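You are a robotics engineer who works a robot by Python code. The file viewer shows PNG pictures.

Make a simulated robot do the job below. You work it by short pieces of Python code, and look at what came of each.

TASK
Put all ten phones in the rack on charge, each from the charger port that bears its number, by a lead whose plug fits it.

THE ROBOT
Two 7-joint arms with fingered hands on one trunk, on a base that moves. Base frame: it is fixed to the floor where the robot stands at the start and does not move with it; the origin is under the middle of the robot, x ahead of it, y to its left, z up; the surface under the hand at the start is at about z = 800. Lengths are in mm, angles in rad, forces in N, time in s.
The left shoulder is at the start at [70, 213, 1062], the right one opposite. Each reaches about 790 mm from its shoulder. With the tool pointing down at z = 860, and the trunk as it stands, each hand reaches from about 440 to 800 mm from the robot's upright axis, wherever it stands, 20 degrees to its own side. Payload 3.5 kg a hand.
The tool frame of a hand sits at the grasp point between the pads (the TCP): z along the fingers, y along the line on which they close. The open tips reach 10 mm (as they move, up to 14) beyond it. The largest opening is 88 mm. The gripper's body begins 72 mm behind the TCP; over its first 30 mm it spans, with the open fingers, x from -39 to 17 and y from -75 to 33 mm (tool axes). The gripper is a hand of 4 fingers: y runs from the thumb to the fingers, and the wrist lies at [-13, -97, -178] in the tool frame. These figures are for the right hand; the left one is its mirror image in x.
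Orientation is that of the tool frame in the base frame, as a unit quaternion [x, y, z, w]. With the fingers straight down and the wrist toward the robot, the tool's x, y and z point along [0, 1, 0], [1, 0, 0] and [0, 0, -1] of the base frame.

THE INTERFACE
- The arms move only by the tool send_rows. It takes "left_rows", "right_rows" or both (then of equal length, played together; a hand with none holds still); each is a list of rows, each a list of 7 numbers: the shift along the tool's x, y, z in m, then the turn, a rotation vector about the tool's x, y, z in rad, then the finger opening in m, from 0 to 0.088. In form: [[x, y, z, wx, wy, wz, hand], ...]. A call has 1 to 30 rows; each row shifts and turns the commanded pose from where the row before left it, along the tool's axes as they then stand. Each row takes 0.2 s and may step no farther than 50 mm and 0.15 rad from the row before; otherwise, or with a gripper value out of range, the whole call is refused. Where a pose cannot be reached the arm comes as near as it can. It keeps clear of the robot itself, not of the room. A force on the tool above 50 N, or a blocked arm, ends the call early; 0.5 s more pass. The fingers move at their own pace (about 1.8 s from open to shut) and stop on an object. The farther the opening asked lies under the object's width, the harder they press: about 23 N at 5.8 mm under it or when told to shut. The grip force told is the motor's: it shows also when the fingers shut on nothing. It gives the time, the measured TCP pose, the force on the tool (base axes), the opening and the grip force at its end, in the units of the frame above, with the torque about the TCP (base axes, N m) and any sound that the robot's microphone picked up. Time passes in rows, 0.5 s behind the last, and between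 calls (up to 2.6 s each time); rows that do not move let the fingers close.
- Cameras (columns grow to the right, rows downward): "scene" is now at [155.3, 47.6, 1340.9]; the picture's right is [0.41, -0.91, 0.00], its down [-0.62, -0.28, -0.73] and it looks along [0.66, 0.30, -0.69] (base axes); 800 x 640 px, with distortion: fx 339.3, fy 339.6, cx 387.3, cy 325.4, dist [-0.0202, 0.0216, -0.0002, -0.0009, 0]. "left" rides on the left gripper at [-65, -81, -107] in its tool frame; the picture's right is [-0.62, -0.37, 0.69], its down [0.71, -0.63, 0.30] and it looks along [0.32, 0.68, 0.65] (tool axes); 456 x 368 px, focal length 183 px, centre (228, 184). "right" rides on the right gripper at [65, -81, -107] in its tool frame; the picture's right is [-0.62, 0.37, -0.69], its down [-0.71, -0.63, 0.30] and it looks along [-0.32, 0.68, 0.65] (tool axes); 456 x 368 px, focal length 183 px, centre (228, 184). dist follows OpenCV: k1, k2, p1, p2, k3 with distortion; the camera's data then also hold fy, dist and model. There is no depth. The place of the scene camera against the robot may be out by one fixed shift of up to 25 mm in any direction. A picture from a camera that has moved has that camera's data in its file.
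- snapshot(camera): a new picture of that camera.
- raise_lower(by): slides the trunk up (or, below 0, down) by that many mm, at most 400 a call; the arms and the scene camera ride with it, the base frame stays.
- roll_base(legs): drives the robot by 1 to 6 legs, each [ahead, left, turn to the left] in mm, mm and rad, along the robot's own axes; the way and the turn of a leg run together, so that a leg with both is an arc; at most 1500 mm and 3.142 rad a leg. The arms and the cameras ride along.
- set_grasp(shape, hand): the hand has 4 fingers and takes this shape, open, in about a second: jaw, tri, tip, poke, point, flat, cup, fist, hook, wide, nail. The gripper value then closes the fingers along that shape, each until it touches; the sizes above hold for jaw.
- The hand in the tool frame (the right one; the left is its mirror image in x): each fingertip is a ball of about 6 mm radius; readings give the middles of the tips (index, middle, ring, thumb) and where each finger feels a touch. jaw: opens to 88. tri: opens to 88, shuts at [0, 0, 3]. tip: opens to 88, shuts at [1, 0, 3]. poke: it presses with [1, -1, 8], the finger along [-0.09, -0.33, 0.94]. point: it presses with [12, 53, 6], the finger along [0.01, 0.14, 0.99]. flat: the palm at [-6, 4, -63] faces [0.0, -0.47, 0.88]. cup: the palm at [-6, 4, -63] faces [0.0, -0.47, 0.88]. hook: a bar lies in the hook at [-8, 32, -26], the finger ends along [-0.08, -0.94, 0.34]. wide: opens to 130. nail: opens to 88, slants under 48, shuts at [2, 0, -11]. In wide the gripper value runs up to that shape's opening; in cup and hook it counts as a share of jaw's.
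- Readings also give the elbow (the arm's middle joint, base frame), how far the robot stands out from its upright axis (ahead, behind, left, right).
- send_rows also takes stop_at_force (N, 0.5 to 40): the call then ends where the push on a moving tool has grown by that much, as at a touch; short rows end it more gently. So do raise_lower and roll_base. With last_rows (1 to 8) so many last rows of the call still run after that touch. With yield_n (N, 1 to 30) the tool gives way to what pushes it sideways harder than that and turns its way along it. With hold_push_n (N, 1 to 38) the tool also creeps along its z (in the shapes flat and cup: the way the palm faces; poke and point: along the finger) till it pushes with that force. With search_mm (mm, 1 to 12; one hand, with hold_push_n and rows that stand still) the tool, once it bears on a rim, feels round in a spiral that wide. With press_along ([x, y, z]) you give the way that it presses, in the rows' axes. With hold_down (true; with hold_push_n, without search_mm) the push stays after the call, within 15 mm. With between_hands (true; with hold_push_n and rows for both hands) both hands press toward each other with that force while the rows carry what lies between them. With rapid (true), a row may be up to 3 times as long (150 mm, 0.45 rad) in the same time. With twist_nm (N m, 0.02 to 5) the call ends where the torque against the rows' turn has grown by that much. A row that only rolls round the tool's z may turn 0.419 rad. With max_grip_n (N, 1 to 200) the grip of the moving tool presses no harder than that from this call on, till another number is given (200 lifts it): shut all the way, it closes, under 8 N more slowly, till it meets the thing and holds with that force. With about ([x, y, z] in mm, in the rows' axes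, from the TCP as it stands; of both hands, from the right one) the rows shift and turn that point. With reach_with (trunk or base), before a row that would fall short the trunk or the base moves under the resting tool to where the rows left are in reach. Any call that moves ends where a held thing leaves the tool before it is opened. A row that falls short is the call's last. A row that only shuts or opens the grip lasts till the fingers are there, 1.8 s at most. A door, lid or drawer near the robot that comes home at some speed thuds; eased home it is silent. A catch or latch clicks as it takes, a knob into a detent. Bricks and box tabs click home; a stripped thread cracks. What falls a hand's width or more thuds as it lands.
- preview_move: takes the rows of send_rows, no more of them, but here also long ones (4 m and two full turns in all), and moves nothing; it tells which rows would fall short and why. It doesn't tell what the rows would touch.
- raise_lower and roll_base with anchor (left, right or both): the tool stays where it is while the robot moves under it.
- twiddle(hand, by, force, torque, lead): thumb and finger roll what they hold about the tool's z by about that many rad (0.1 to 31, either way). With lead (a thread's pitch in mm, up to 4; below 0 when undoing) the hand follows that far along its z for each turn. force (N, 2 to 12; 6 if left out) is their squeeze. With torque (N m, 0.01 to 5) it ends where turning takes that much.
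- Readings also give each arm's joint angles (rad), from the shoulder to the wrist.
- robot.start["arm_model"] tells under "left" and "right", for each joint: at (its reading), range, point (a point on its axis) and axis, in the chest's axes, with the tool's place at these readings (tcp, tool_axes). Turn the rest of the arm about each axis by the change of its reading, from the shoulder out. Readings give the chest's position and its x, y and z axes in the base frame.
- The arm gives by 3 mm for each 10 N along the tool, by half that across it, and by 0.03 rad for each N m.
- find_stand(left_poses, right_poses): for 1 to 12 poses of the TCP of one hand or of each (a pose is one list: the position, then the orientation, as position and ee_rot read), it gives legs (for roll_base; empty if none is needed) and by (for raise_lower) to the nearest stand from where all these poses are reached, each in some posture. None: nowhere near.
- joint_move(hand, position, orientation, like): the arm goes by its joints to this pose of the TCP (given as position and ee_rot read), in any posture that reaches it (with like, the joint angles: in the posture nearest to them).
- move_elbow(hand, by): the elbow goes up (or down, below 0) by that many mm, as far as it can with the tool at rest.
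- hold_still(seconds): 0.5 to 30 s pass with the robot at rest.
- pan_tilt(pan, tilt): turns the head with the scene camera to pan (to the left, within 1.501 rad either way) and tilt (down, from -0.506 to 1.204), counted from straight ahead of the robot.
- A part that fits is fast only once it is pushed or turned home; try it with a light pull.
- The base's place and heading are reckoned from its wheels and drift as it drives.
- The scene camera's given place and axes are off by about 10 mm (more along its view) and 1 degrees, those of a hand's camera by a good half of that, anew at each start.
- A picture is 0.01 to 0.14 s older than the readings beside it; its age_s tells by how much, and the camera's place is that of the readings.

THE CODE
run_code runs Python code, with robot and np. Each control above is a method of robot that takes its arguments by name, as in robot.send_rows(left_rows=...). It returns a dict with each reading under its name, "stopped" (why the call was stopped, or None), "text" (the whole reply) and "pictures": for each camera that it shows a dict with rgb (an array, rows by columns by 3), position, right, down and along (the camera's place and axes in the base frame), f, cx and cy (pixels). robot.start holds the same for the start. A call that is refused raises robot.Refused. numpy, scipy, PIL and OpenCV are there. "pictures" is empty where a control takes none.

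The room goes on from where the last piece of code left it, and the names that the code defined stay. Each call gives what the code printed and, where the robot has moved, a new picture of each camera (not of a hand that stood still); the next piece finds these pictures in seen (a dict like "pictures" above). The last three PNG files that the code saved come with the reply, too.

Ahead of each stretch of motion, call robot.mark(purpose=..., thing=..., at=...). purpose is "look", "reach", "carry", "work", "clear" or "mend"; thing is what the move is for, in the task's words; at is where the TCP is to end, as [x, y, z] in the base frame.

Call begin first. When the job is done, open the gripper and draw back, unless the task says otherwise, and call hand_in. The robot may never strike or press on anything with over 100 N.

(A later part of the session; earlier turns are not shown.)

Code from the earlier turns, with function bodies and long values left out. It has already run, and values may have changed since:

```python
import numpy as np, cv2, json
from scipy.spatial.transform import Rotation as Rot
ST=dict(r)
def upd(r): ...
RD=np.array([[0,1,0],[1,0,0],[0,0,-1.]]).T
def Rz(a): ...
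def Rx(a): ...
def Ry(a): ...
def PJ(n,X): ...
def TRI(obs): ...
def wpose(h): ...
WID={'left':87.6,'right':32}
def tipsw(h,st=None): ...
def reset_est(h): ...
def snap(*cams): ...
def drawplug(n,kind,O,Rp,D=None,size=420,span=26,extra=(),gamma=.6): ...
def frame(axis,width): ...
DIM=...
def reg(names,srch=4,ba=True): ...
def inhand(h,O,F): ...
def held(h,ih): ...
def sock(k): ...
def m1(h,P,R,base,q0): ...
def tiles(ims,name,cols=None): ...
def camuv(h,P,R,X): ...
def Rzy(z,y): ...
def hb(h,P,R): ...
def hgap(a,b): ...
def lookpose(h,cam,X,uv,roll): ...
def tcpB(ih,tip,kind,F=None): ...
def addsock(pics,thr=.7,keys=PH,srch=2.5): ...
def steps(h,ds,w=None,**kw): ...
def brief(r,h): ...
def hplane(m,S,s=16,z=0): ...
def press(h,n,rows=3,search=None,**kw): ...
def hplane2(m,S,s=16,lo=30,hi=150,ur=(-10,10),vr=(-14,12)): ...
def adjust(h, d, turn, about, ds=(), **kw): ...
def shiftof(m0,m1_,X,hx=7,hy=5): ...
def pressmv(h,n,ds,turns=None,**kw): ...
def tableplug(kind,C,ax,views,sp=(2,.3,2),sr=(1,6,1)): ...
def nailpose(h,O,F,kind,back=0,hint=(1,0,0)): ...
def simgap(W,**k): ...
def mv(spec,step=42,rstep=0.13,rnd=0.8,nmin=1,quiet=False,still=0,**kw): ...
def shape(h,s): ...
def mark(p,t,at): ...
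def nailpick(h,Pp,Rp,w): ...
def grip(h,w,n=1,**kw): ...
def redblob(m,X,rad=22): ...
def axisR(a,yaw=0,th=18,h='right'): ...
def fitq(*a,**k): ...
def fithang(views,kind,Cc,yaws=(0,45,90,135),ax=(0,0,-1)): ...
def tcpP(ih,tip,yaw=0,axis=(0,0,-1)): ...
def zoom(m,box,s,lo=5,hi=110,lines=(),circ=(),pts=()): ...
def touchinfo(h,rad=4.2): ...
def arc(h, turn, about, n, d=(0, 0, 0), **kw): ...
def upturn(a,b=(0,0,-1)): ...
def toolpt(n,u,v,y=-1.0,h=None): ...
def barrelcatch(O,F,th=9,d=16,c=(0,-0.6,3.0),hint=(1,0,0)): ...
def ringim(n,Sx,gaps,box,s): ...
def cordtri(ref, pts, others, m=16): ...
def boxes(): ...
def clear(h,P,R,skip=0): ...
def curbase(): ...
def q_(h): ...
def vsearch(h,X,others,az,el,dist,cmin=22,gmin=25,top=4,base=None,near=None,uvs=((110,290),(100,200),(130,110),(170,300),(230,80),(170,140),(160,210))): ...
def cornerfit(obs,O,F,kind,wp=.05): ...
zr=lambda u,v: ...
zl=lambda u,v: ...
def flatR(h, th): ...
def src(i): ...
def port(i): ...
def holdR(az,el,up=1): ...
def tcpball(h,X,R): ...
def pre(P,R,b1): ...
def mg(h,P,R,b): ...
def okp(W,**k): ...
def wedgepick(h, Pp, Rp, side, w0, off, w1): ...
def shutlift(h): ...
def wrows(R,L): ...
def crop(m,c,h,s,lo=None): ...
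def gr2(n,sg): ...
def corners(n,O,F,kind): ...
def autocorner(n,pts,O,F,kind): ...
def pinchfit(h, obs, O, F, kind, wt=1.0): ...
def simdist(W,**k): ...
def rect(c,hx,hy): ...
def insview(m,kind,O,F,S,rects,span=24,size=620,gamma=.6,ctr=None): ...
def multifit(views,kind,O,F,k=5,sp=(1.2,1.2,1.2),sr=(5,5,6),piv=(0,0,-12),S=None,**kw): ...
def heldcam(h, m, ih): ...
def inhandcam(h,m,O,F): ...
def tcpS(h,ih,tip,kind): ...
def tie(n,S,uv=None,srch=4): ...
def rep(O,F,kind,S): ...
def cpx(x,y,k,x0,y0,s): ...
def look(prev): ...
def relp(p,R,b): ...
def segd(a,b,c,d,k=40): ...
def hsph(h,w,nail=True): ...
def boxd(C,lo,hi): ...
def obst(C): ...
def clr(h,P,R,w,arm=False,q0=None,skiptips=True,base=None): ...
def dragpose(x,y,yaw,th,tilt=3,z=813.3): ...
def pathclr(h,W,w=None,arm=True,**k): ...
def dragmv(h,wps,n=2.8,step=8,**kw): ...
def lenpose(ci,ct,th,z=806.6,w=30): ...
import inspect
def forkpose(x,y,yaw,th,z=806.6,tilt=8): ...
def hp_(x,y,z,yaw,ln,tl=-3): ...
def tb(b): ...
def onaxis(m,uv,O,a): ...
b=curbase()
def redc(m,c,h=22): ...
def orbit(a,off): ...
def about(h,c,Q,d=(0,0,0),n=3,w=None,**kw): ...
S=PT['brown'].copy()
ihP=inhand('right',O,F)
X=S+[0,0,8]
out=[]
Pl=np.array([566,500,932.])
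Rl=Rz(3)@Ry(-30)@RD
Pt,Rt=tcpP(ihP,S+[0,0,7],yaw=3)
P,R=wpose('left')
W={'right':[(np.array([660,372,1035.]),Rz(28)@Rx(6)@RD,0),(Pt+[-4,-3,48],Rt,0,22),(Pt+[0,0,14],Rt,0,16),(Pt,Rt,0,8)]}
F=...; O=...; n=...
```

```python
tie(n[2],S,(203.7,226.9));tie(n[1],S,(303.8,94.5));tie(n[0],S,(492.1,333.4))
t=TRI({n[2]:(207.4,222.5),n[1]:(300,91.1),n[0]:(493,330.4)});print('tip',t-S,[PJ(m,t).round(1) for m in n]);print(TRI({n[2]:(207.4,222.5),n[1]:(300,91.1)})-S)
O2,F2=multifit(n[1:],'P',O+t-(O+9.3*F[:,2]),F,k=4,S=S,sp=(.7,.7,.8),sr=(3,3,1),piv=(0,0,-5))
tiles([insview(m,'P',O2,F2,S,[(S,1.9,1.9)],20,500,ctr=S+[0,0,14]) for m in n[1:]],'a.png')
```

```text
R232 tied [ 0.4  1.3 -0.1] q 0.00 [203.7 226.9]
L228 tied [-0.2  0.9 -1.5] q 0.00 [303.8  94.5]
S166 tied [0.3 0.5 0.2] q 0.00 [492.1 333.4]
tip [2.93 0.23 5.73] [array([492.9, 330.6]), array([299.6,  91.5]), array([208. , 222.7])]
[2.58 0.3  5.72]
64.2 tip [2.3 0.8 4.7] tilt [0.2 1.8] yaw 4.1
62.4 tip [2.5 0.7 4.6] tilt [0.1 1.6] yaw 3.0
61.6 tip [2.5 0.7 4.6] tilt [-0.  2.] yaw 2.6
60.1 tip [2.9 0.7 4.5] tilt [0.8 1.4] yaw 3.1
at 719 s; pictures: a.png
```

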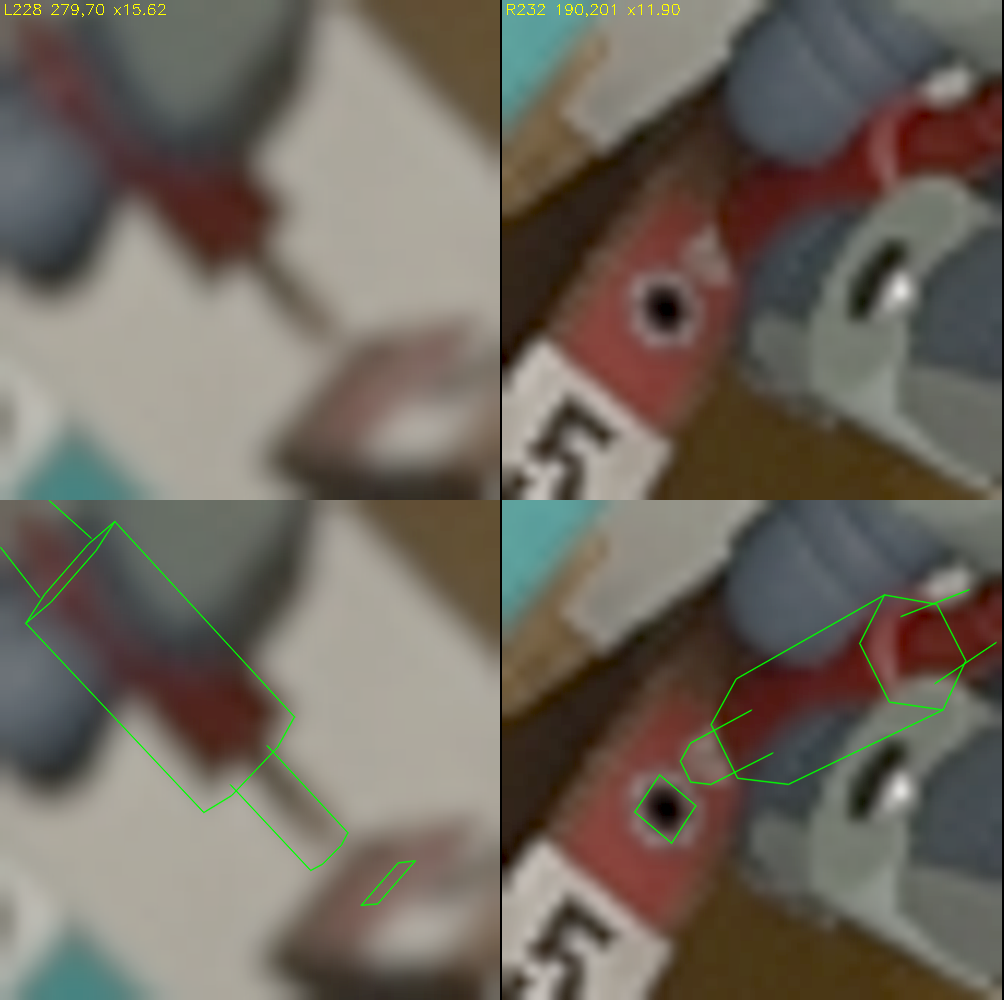

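```python
F=frame([.003,.015,-1],[1,0,0]);O=S+[2.4,.3,5.3]-9.3*F[:,2];ihP=inhand('right',O,F);ihc=inhandcam('right',n[2],O,F)
mark('work','barrel plug into phone 5',wpose('right')[0]+[-2,0,-15])
r=steps('right',[[-1.2,-.1,-1.3],[-.6,0,-1.2],[0,0,0]])
n=look(n);O,F=heldcam('right',n[2],ihc);rep(O,F,'P',S)
tiles([insview(m,'P',O,F,S,[(S,1.9,1.9)],14,500,ctr=S+[0,0,6]) for m in n],'a.png')
```

```text
in hand right [-0.61  6.44 17.89] axis [-0.18  0.02  0.98] width [-0.07  1.   -0.03]
right [686.4 374.1 951.2] F [0.1, -0.1, -0.1] w 0.1 g 3.4 t 719.3  ['right_touch: [[4.7, 7.2, 2.8], [-3.0, 5.1, 2.7], -, [0.0, 0.4, 3.2]]']
   moved [-1.04 -0.64 -3.74]
snap ['S167', 'L229', 'R233']
{'S167': (17, array([0., 0., 0., 0., 0., 0.])), 'L229': (7, array([0., 0., 0., 0., 0., 0.])), 'R233': (0, array([0., 0., 0., 0., 0., 0.]))}
tip [ 1.59 -0.16  1.91] tilt [0.1 0.9] yaw -1.4
at 719 s; pictures: scene, a.png
```

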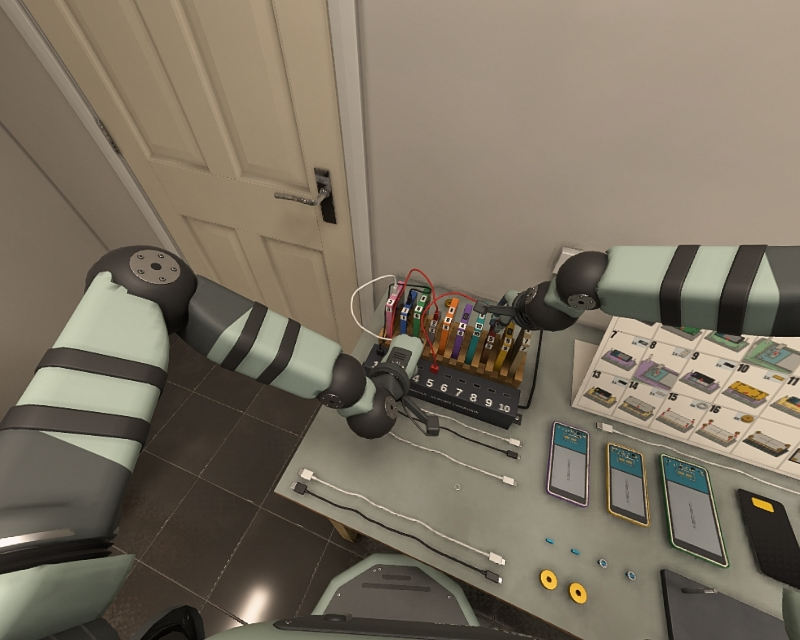

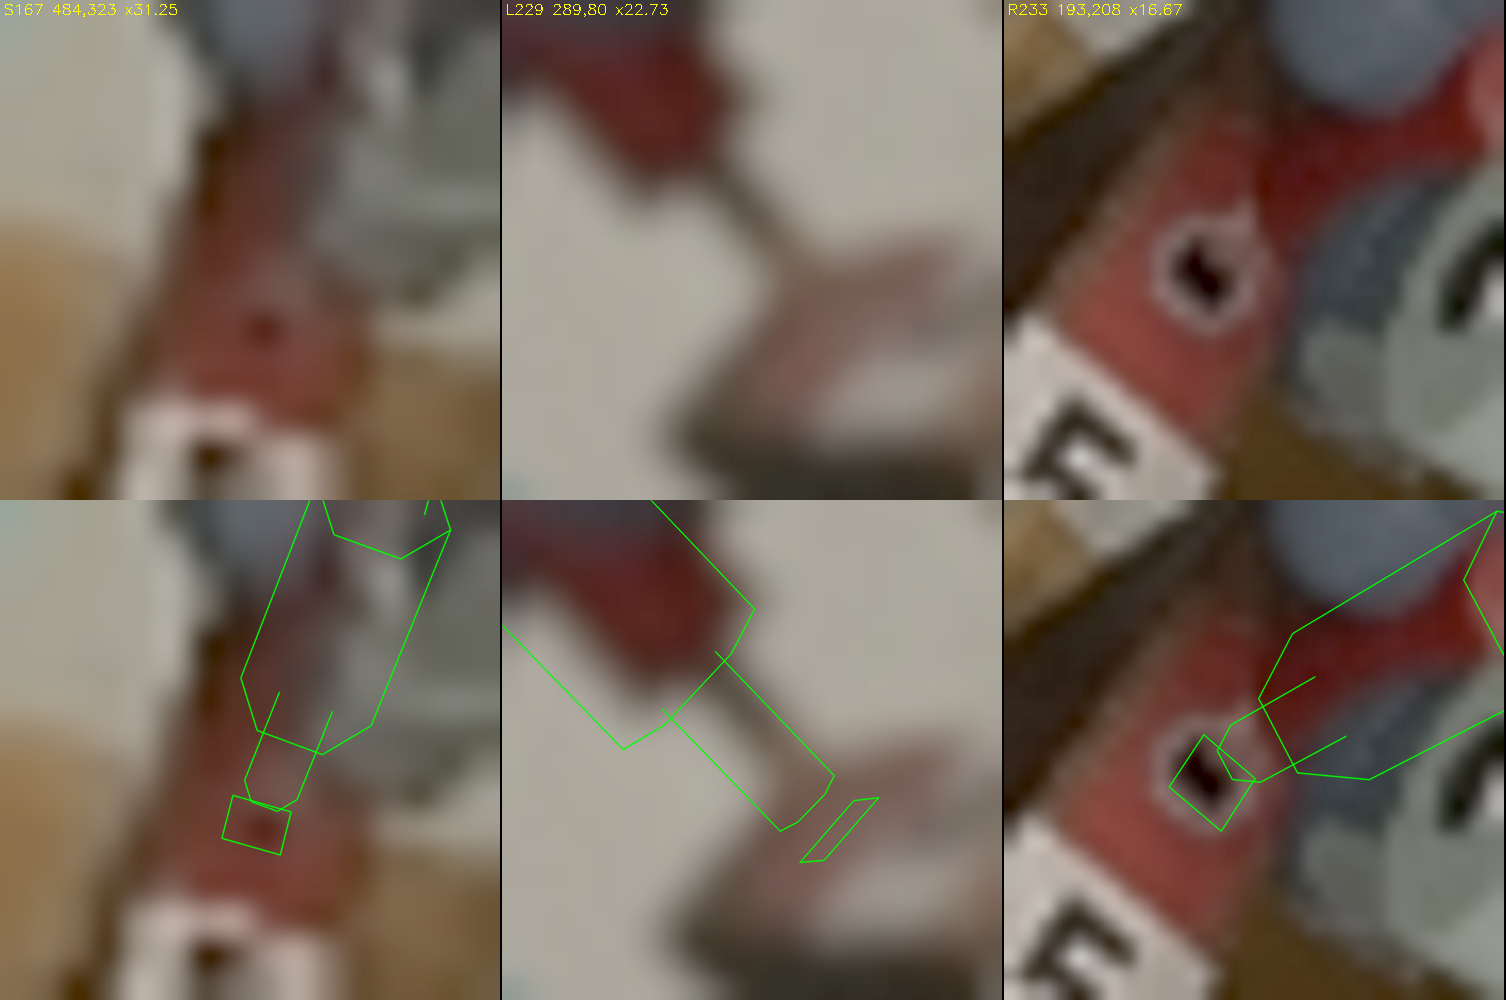

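```python
r=steps('right',[[-1.4,0,-.2],[0,0,0]]+[[0,0,-1.2]]*7,stop_at_force=2.5)
n=look(n);O,F=heldcam('right',n[2],ihc);rep(O,F,'P',S);print(ST['right_fingertips'])
tiles([insview(m,'P',O,F,S,[(S,1.9,1.9)],16,500,ctr=S+[0,0,8]) for m in n],'a.png')
```

```text
right [683.2 373.6 946.8] F [0.3, 1.1, -0.1] w 0.1 g 3.4 t 721.7 stopped in row 9 (right hand): the force on the tool changed by as muc ['right_touch: [[5.2, 7.0, 2.6], [-3.1, 5.2, 2.7], -, [-0.3, 0.9, 1.6]]']
   moved [-3.44 -0.65 -4.76]
snap ['S168', 'L230', 'R234']
{'S168': (17, array([0., 0., 0., 0., 0., 0.])), 'L230': (7, array([0., 0., 0., 0., 0., 0.])), 'R234': (0, array([0., 0., 0., 0., 0., 0.]))}
tip [-1.28  0.21 -2.9 ] tilt [0.1 1. ] yaw -1.4
[[8.8, 7.7, 3.8], [-8.3, 4.5, 2.6], [-21.0, -5.3, -52.0], [-1.6, -4.4, 1.6]]
at 722 s; pictures: scene, right, a.png
```

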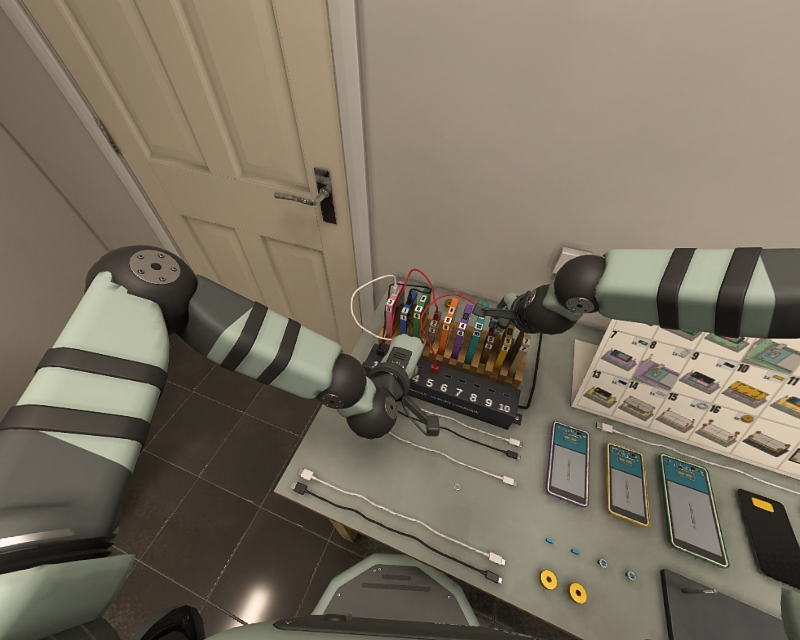

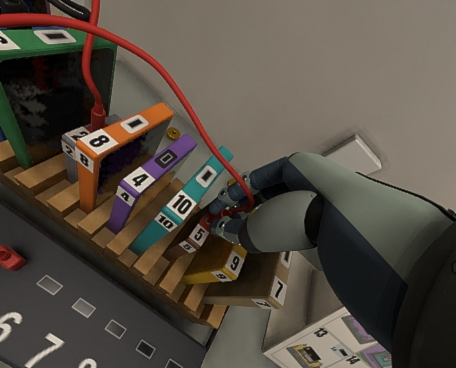

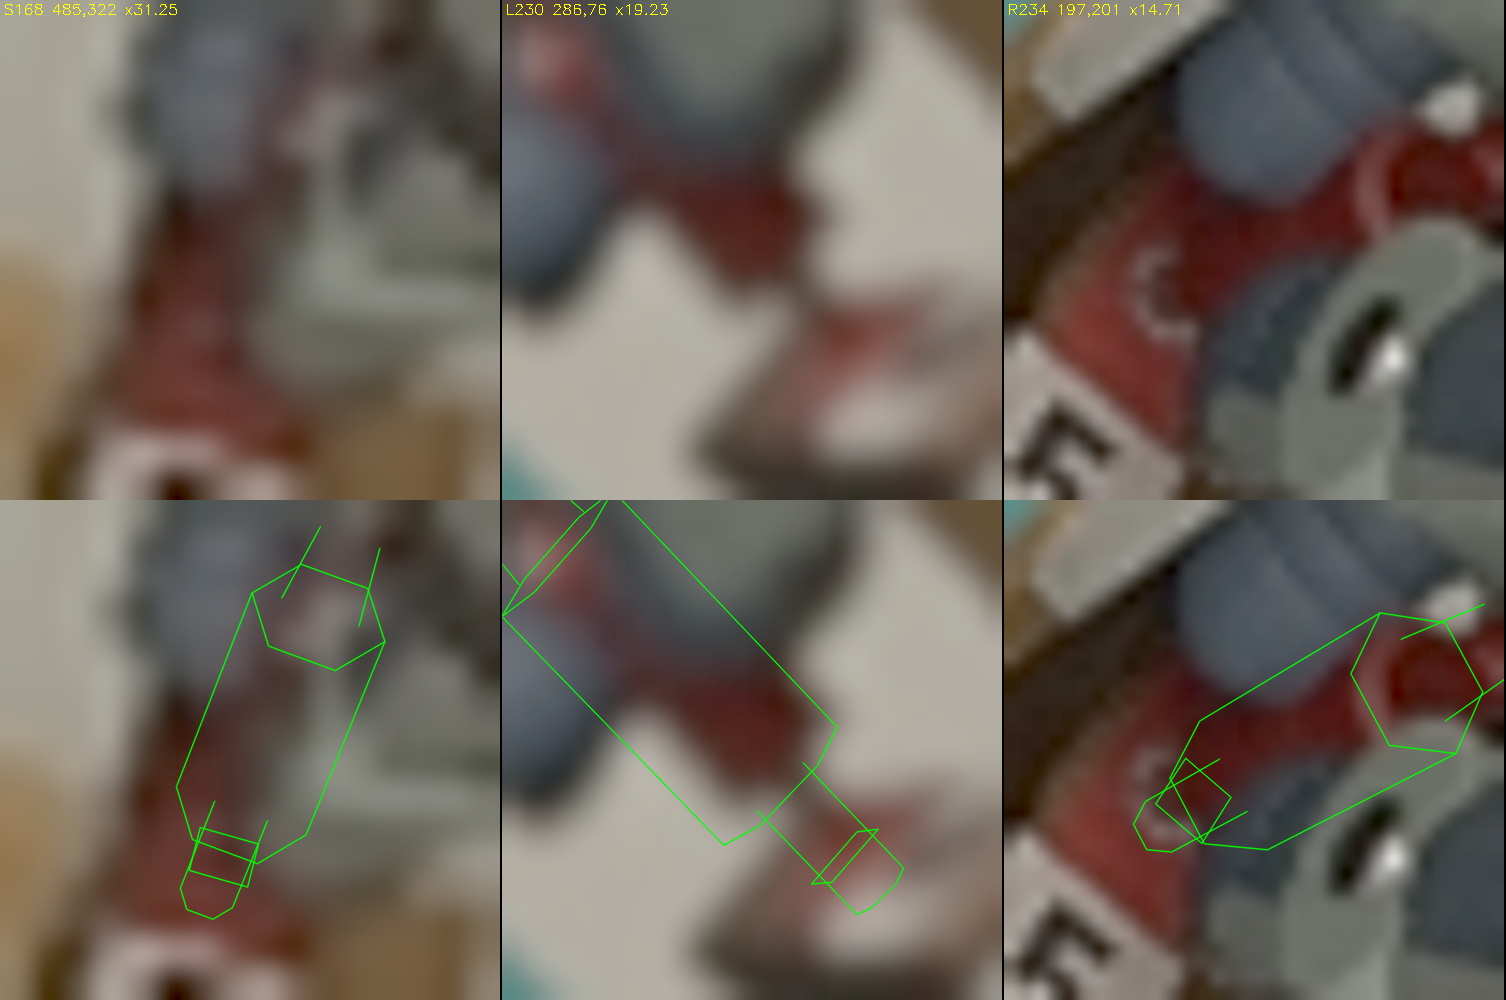

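```python
r=pressmv('right',9,[[0,-.3,0],[0,-.2,0]]+[[0,0,0]]*5,max_grip_n=8);print(ST['right_fingertips'],[l for l in r['text'].split('\n') if 'hear' in l or 'right_wrist_torque' in l])
n=look(n);O,F=heldcam('right',n[2],ihc);rep(O,F,'P',S)
tiles([insview(m,'P',O,F,S,[(S,1.9,1.9)],18,500,ctr=S+[0,0,10]) for m in n],'a.png')
```

```text
right [683.8 374.  939.3] F [-1.0, -1.2, 6.3] w 0.1 g 8.4 t 723.3  ['right_mean force: [-0.96, -0.75, 5.37]', 'right_touch: [[5.8, 10.2, -9.0], [-3.9, 6.9, -1.1], -, [-0.2, 1.5, 2.0]]']
   moved [ 0.02 -0.59 -7.44]
[[7.1, 3.0, 2.9], [-7.5, 1.8, 0.9], [-20.9, -4.4, -54.5], [-0.7, -0.9, 0.7]] ['right_wrist_torque: [-0.01, -0.01, 0.02]']
snap ['S169', 'L231', 'R235']
{'S169': (15, array([0., 0., 0., 0., 0., 0.])), 'L231': (7, array([0., 0., 0., 0., 0., 0.])), 'R235': (0, array([0., 0., 0., 0., 0., 0.]))}
tip [ -1.24   0.09 -10.  ] tilt [0.4 1. ] yaw -1.4
at 723 s; pictures: scene, right, a.png
```

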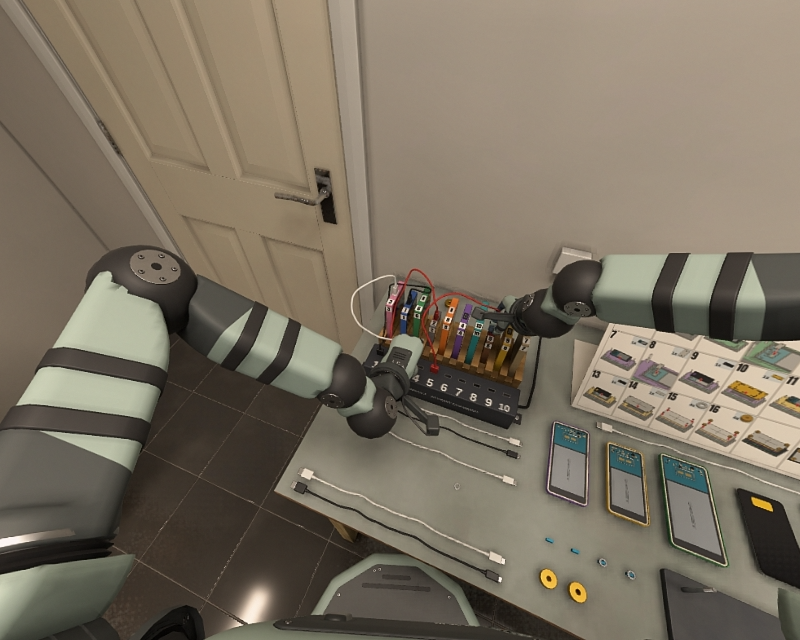

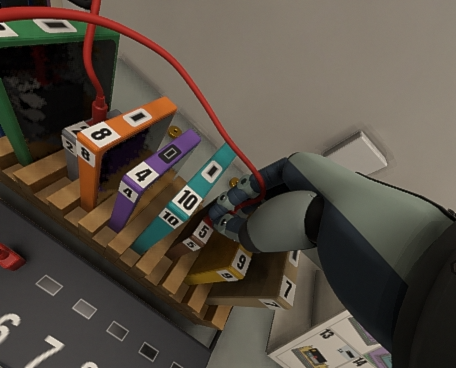

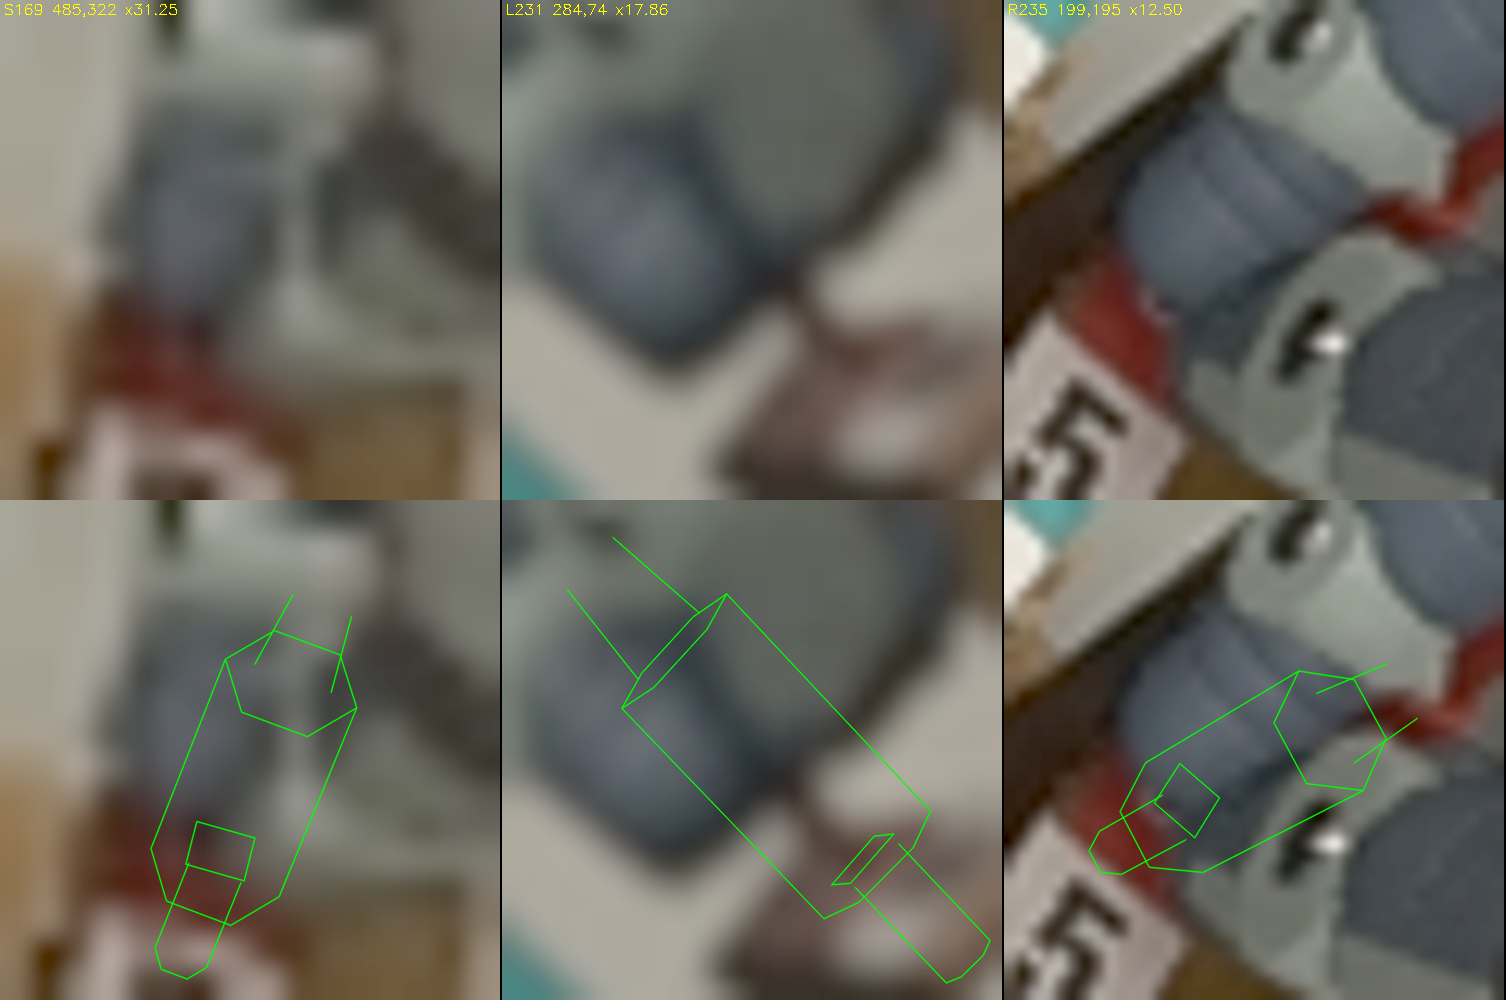

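```python
mark('mend','barrel plug in phone 5',wpose('right')[0]+[3,0,20])
R=wpose('right')[1]
r=upd(robot.send_rows(right_rows=wrows(R,[((0,0,0),4),((0,0,0),8),((0,0,.7),12),((0,0,1.2),16),((0,0,1.2),19),((0,0,0),19)])));WID['right']=19;reset_est('right');brief(r,'right');print(ST['right_fingertips'])
n=look(n);O,F=S+[0,0,5.5],frame([0,0,-1],[1,0,0])
tiles([insview(m,'P',O,F,S,[(S,1.9,1.9)],20,520,ctr=S+[0,0,14]) for m in n],'a.png')
```

```text
right [683.9 373.3 938.5] F [0.2, 0.4, -0.1] w 20.0 g 0.1 t 725.6  []
[[7.2, 16.1, 2.8], [-7.5, 15.9, 2.7], [-20.6, -5.7, -47.1], [0.0, -16.0, 1.8]]
snap ['S170', 'L232', 'R236']
{'S170': (18, array([0., 0., 0., 0., 0., 0.])), 'L232': (7, array([0., 0., 0., 0., 0., 0.])), 'R236': (0, array([0., 0., 0., 0., 0., 0.]))}
at 726 s; pictures: scene, right, a.png
```

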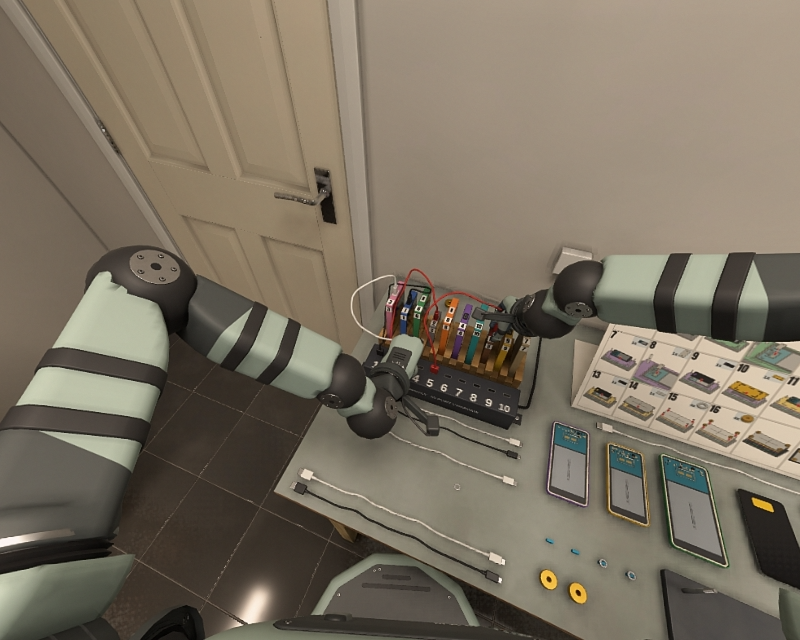

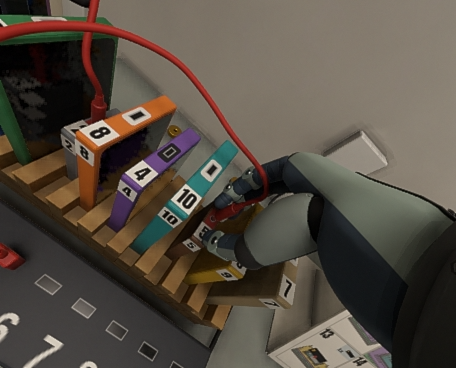

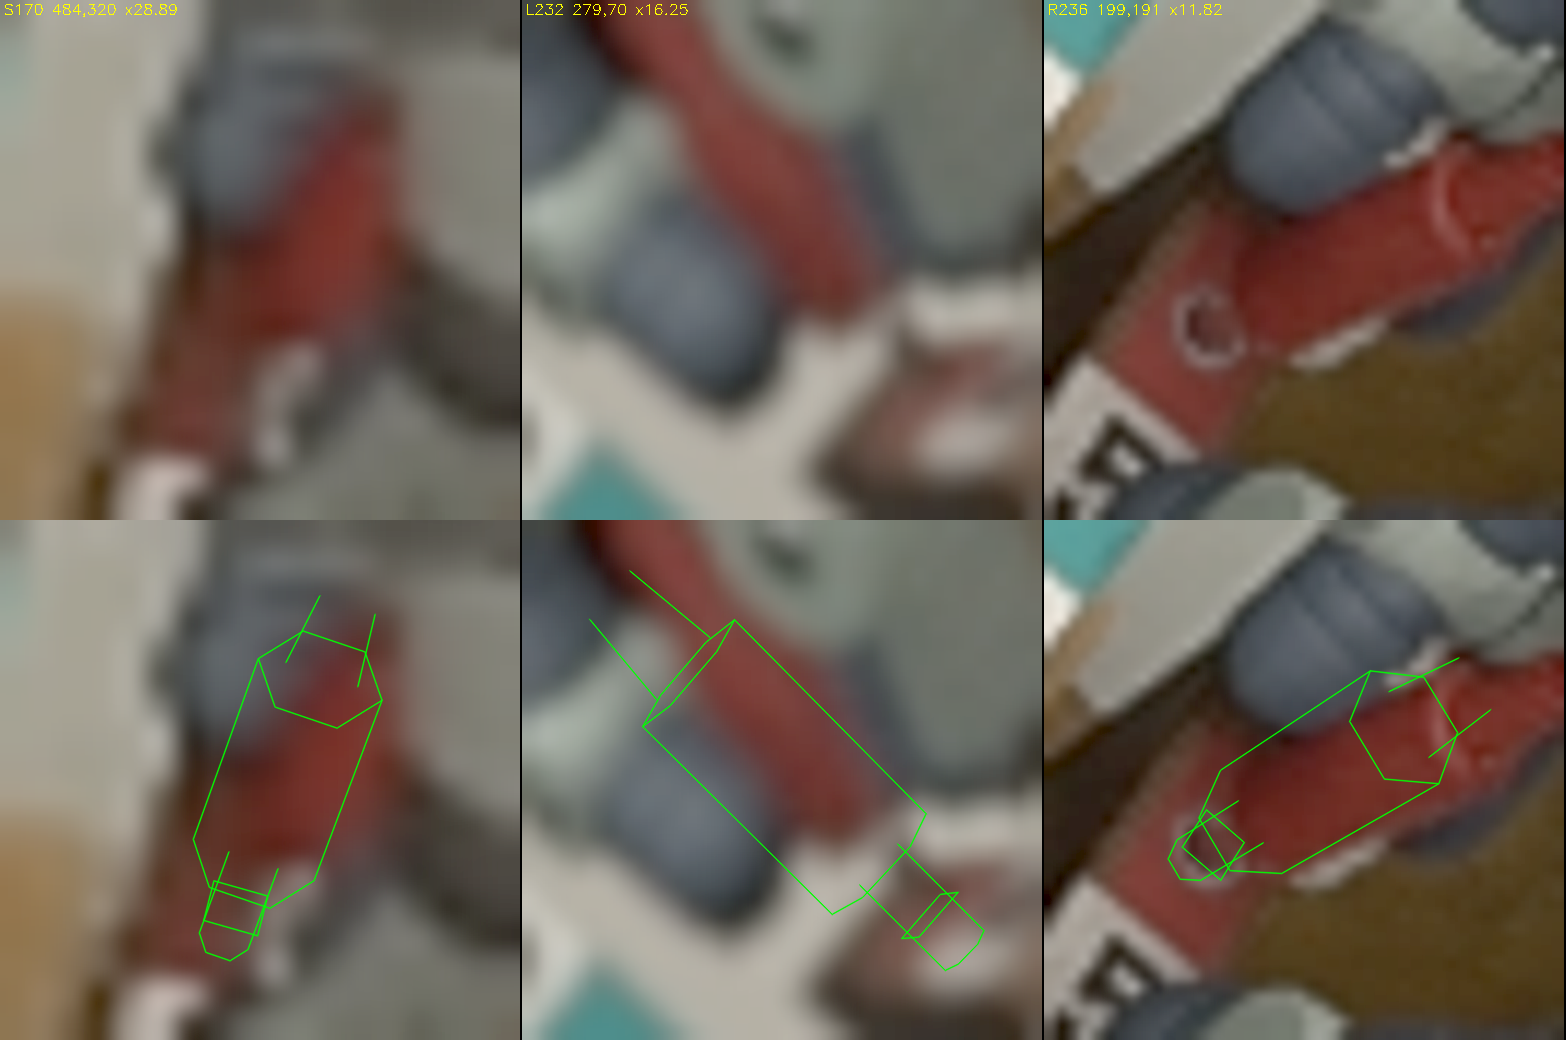

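```python
n=look(n)
bot=TRI({n[1]:(279+(862-522)/16.25,70+305/16.25),n[2]:(199+(1285-1044)/11.82,191+295/11.82)});top=TRI({n[1]:(279+(722-522)/16.25,70+120/16.25),n[2]:(199+(1490-1044)/11.82,191+198/11.82)})
print(bot-S,top-S);a=(bot-top)/np.linalg.norm(bot-top)
DP=dict(DIM['P']);O,F=multifit(n,'P',bot,frame(a,[1,0,0]),k=5,S=S,sp=(.8,.8,1),sr=(4,4,1),piv=(0,0,-5));ih=inhand('right',O,F);T=tipsw('right');print((T[[0,1,3]]-S).round(1),ST['right_touch'],r['text'].count('right_touch'))
tiles([drawplug(m,'P',O,F,size=520,span=24,extra=[(T[i],5) for i in(0,1,3)]) for m in n],'a.png')
```

```text
snap ['S171', 'L233', 'R237']
{'S171': (18, array([0., 0., 0., 0., 0., 0.])), 'L233': (7, array([0., 0., 0., 0., 0., 0.])), 'R237': (0, array([0., 0., 0., 0., 0., 0.]))}
[ 0.5  -1.14  8.26] [ 6.69 -4.84 24.21]
86.5 tip [-2.3  1.2 -0.8] tilt [-17.1  12.3] yaw 2.5
82.7 tip [-2.5  0.  -1. ] tilt [-19.4  10.9] yaw 3.3
82.0 tip [-2.6  0.  -0.6] tilt [-18.5  10.6] yaw 3.1
81.9 tip [-3.2  0.4 -0.7] tilt [-20.9  11.7] yaw 3.9
in hand right [1.04 7.84 8.76] axis [ 0.05 -0.27  0.96] width [-0.06  0.96  0.27]
[[  8.4   4.6  14.8]
 [  9.3  -9.8  12. ]
 [-23.1  -5.1  14.7]] [[5.8, 10.2, -9.0], [-3.9, 6.9, -1.1], None, [-0.2, 1.5, 2.0]] 0
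at 726 s; pictures: a.png
```

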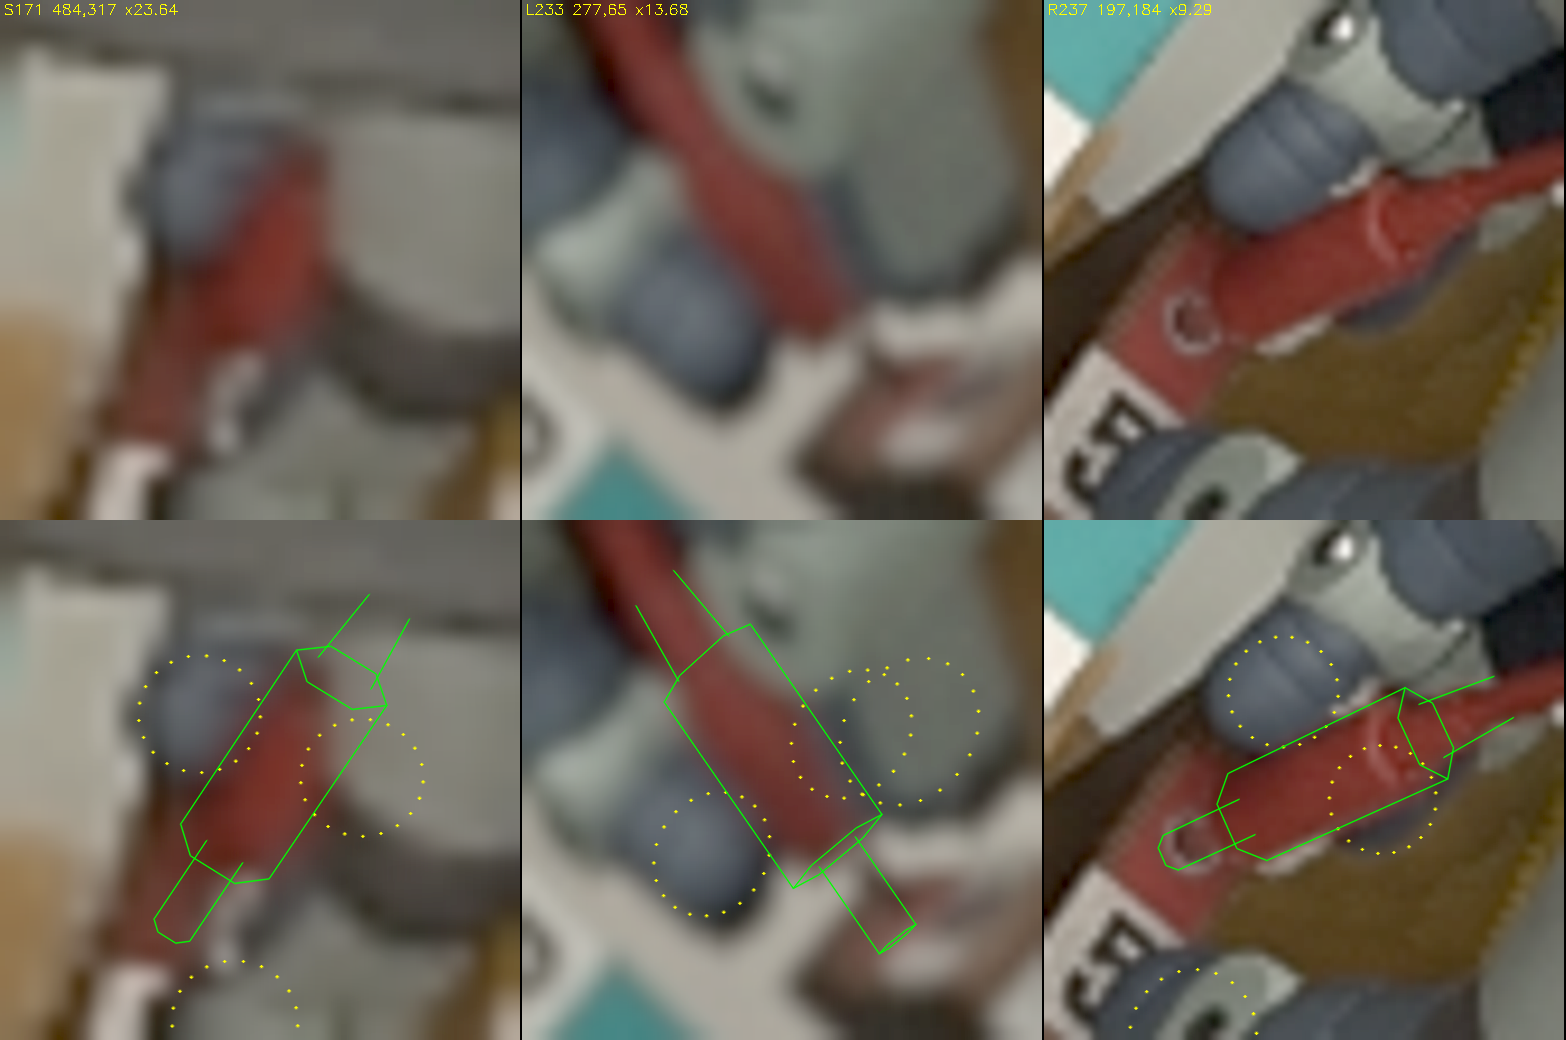

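```python
Pc,Rc=heldcam('right',n[2],(np.zeros(3),np.eye(3)));d=S+[0,0,21.3]-(Pc+Rc@[.5,3.3,3]);print(Pc-S,d)
L=[(d*[.3,.3,.5],18),(d*[.35,.35,.5],14),(d*[.25,.25,0],8),((0,0,0),2),((0,0,0),0),((0,0,0),0),((0,0,0),0)]
r=upd(robot.send_rows(right_rows=wrows(wpose('right')[1],L),max_grip_n=3.5));WID['right']=0;reset_est('right');brief(r,'right');print(ST['right_fingertips'])
n=look(n);O,F=S+[0,0,8],frame([0,0,-1],[1,0,0]);Pc,Rc=heldcam('right',n[2],(np.zeros(3),np.eye(3)));print(Pc+Rc@[.5,3.3,3]-S)
tiles([insview(m,'P',O,F,S,[(S,1.9,1.9)],20,520,ctr=S+[0,0,14]) for m in n],'a.png')
```

```text
[-4.13 -2.56 16.44] [0.94 1.22 7.73]
right [683.9 374.4 947.4] F [0.3, 0.7, -0.1] w 8.7 g 2.9 t 728.8  ['right_mean force: [0.36, -0.28, 0.31]', 'right_touch: [-, [-3.5, 5.4, 4.2], -, [-0.5, -1.4, 1.3]]']
[[7.8, 10.3, 2.5], [-7.8, 9.1, 2.6], [-21.0, -4.7, -50.3], [0.8, -7.6, 2.7]]
snap ['S172', 'L234', 'R238']
{'S172': (17, array([0., 0., 0., 0., 0., 0.])), 'L234': (7, array([0., 0., 0., 0., 0., 0.])), 'R238': (0, array([0., 0., 0., 0., 0., 0.]))}
[-1.2  -0.08 21.84]
at 729 s; pictures: scene, right, a.png
```

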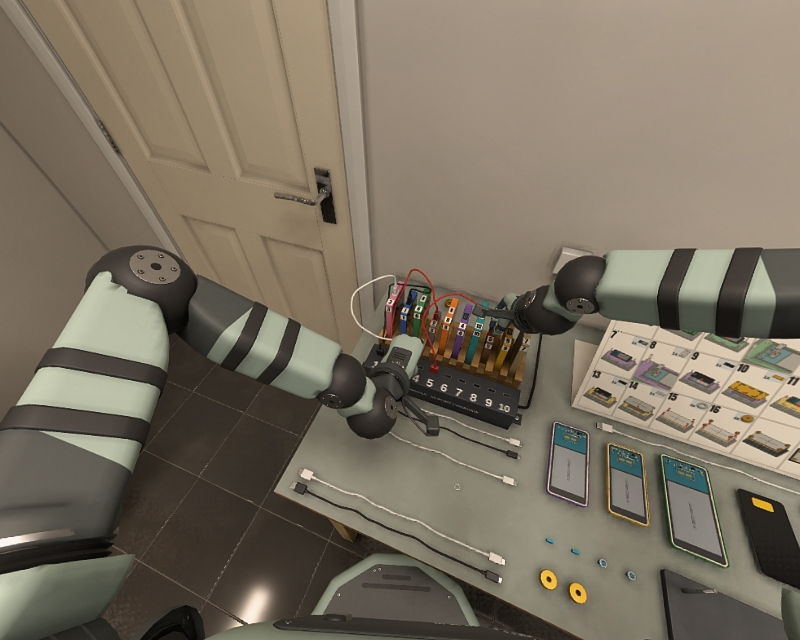

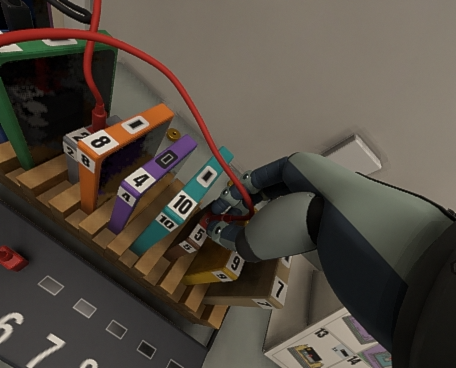

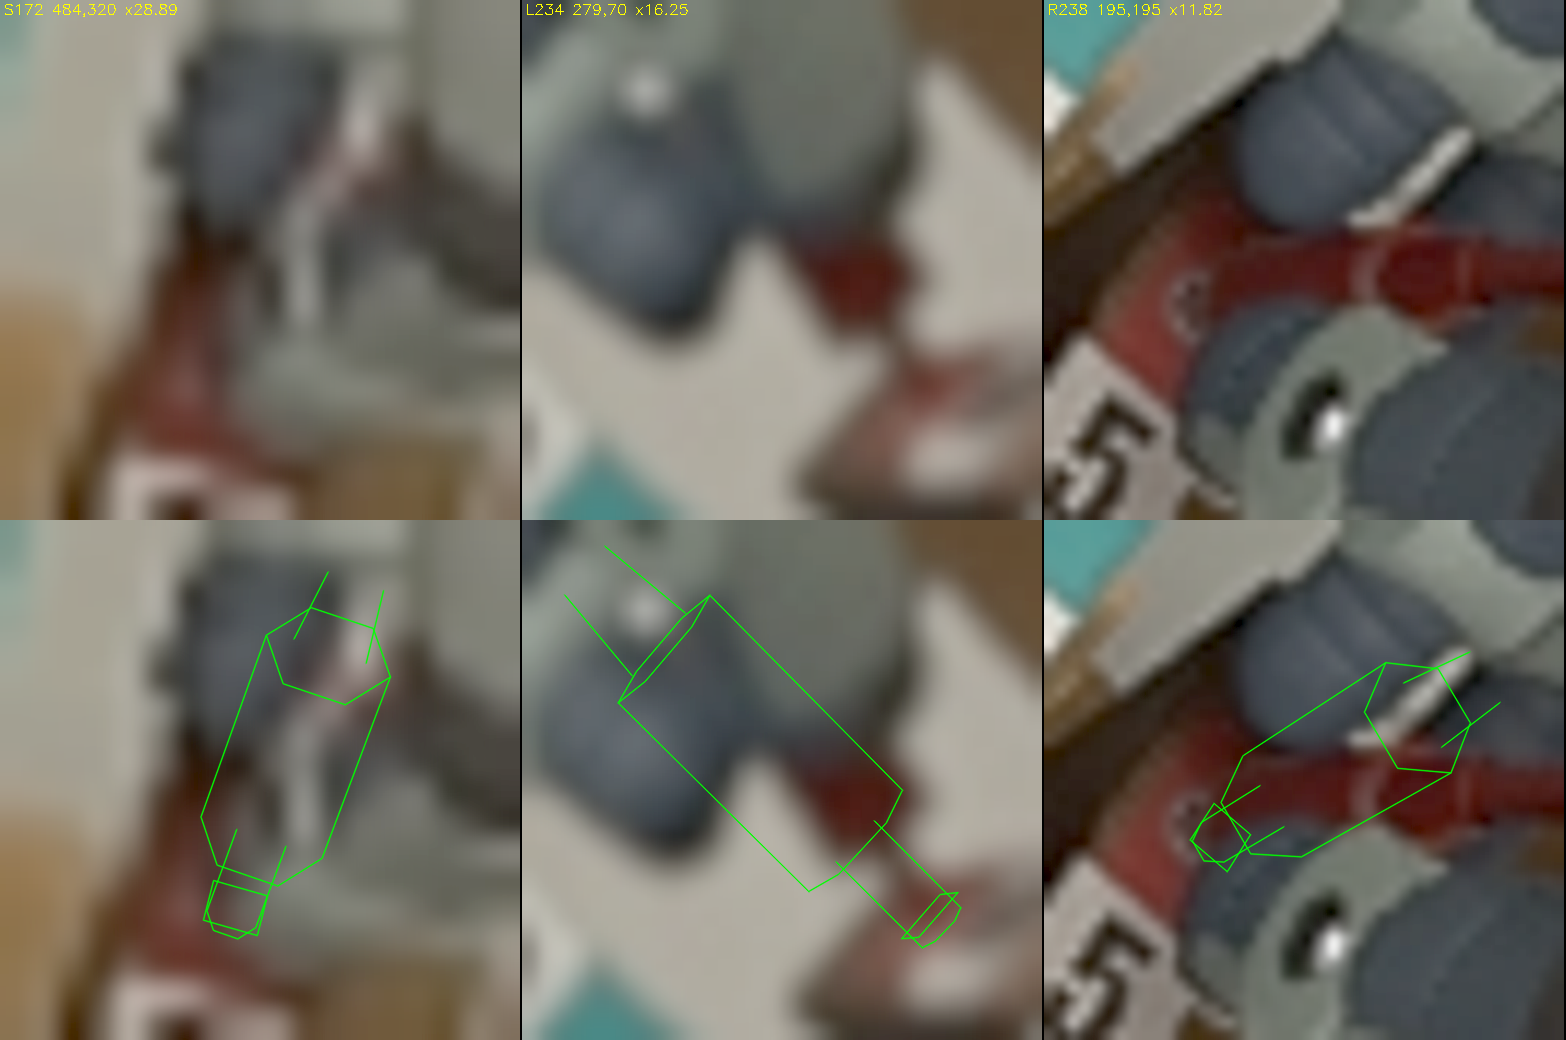

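```python
DIM['P'].update(L=18.6,W=7.8,T=7.8)
tie(n[2],S,(208.7,220.9))
O,F=multifit(n[1:],'P',S+[0,-1.7,8.3],frame([.08,.2,-1],[1,0,0]),k=6,S=S,sp=(.8,.8,.8),sr=(4,4,1),piv=(0,0,0));ihc=inhandcam('right',n[2],O,F);print(ihc[0],ihc[1][:,2],ihc[0]-13*ihc[1][:,2])
tiles([insview(m,'P',O,F,S,[(S,1.9,1.9)],20,560,ctr=S+[0,0,14]) for m in n[1:]],'a.png')
```

```text
R238 tied [-0.  -1.3  0.3] q 0.00 [208.7 220.9]
46.6 tip [ 2.8  0.4 -0.7] tilt [12.6 12.3] yaw -3.5
45.8 tip [ 0.8 -0.1 -0.8] tilt [ 4.4 12.8] yaw -1.9
45.5 tip [ 0.6  0.  -0.8] tilt [ 5.  12.5] yaw -2.4
45.3 tip [ 0.9  0.  -0.6] tilt [ 5.6 12.6] yaw -2.8
[-2.7   5.42 16.57] [-0.    0.24  0.97] [-2.68  2.26  3.96]
at 729 s; pictures: a.png
```

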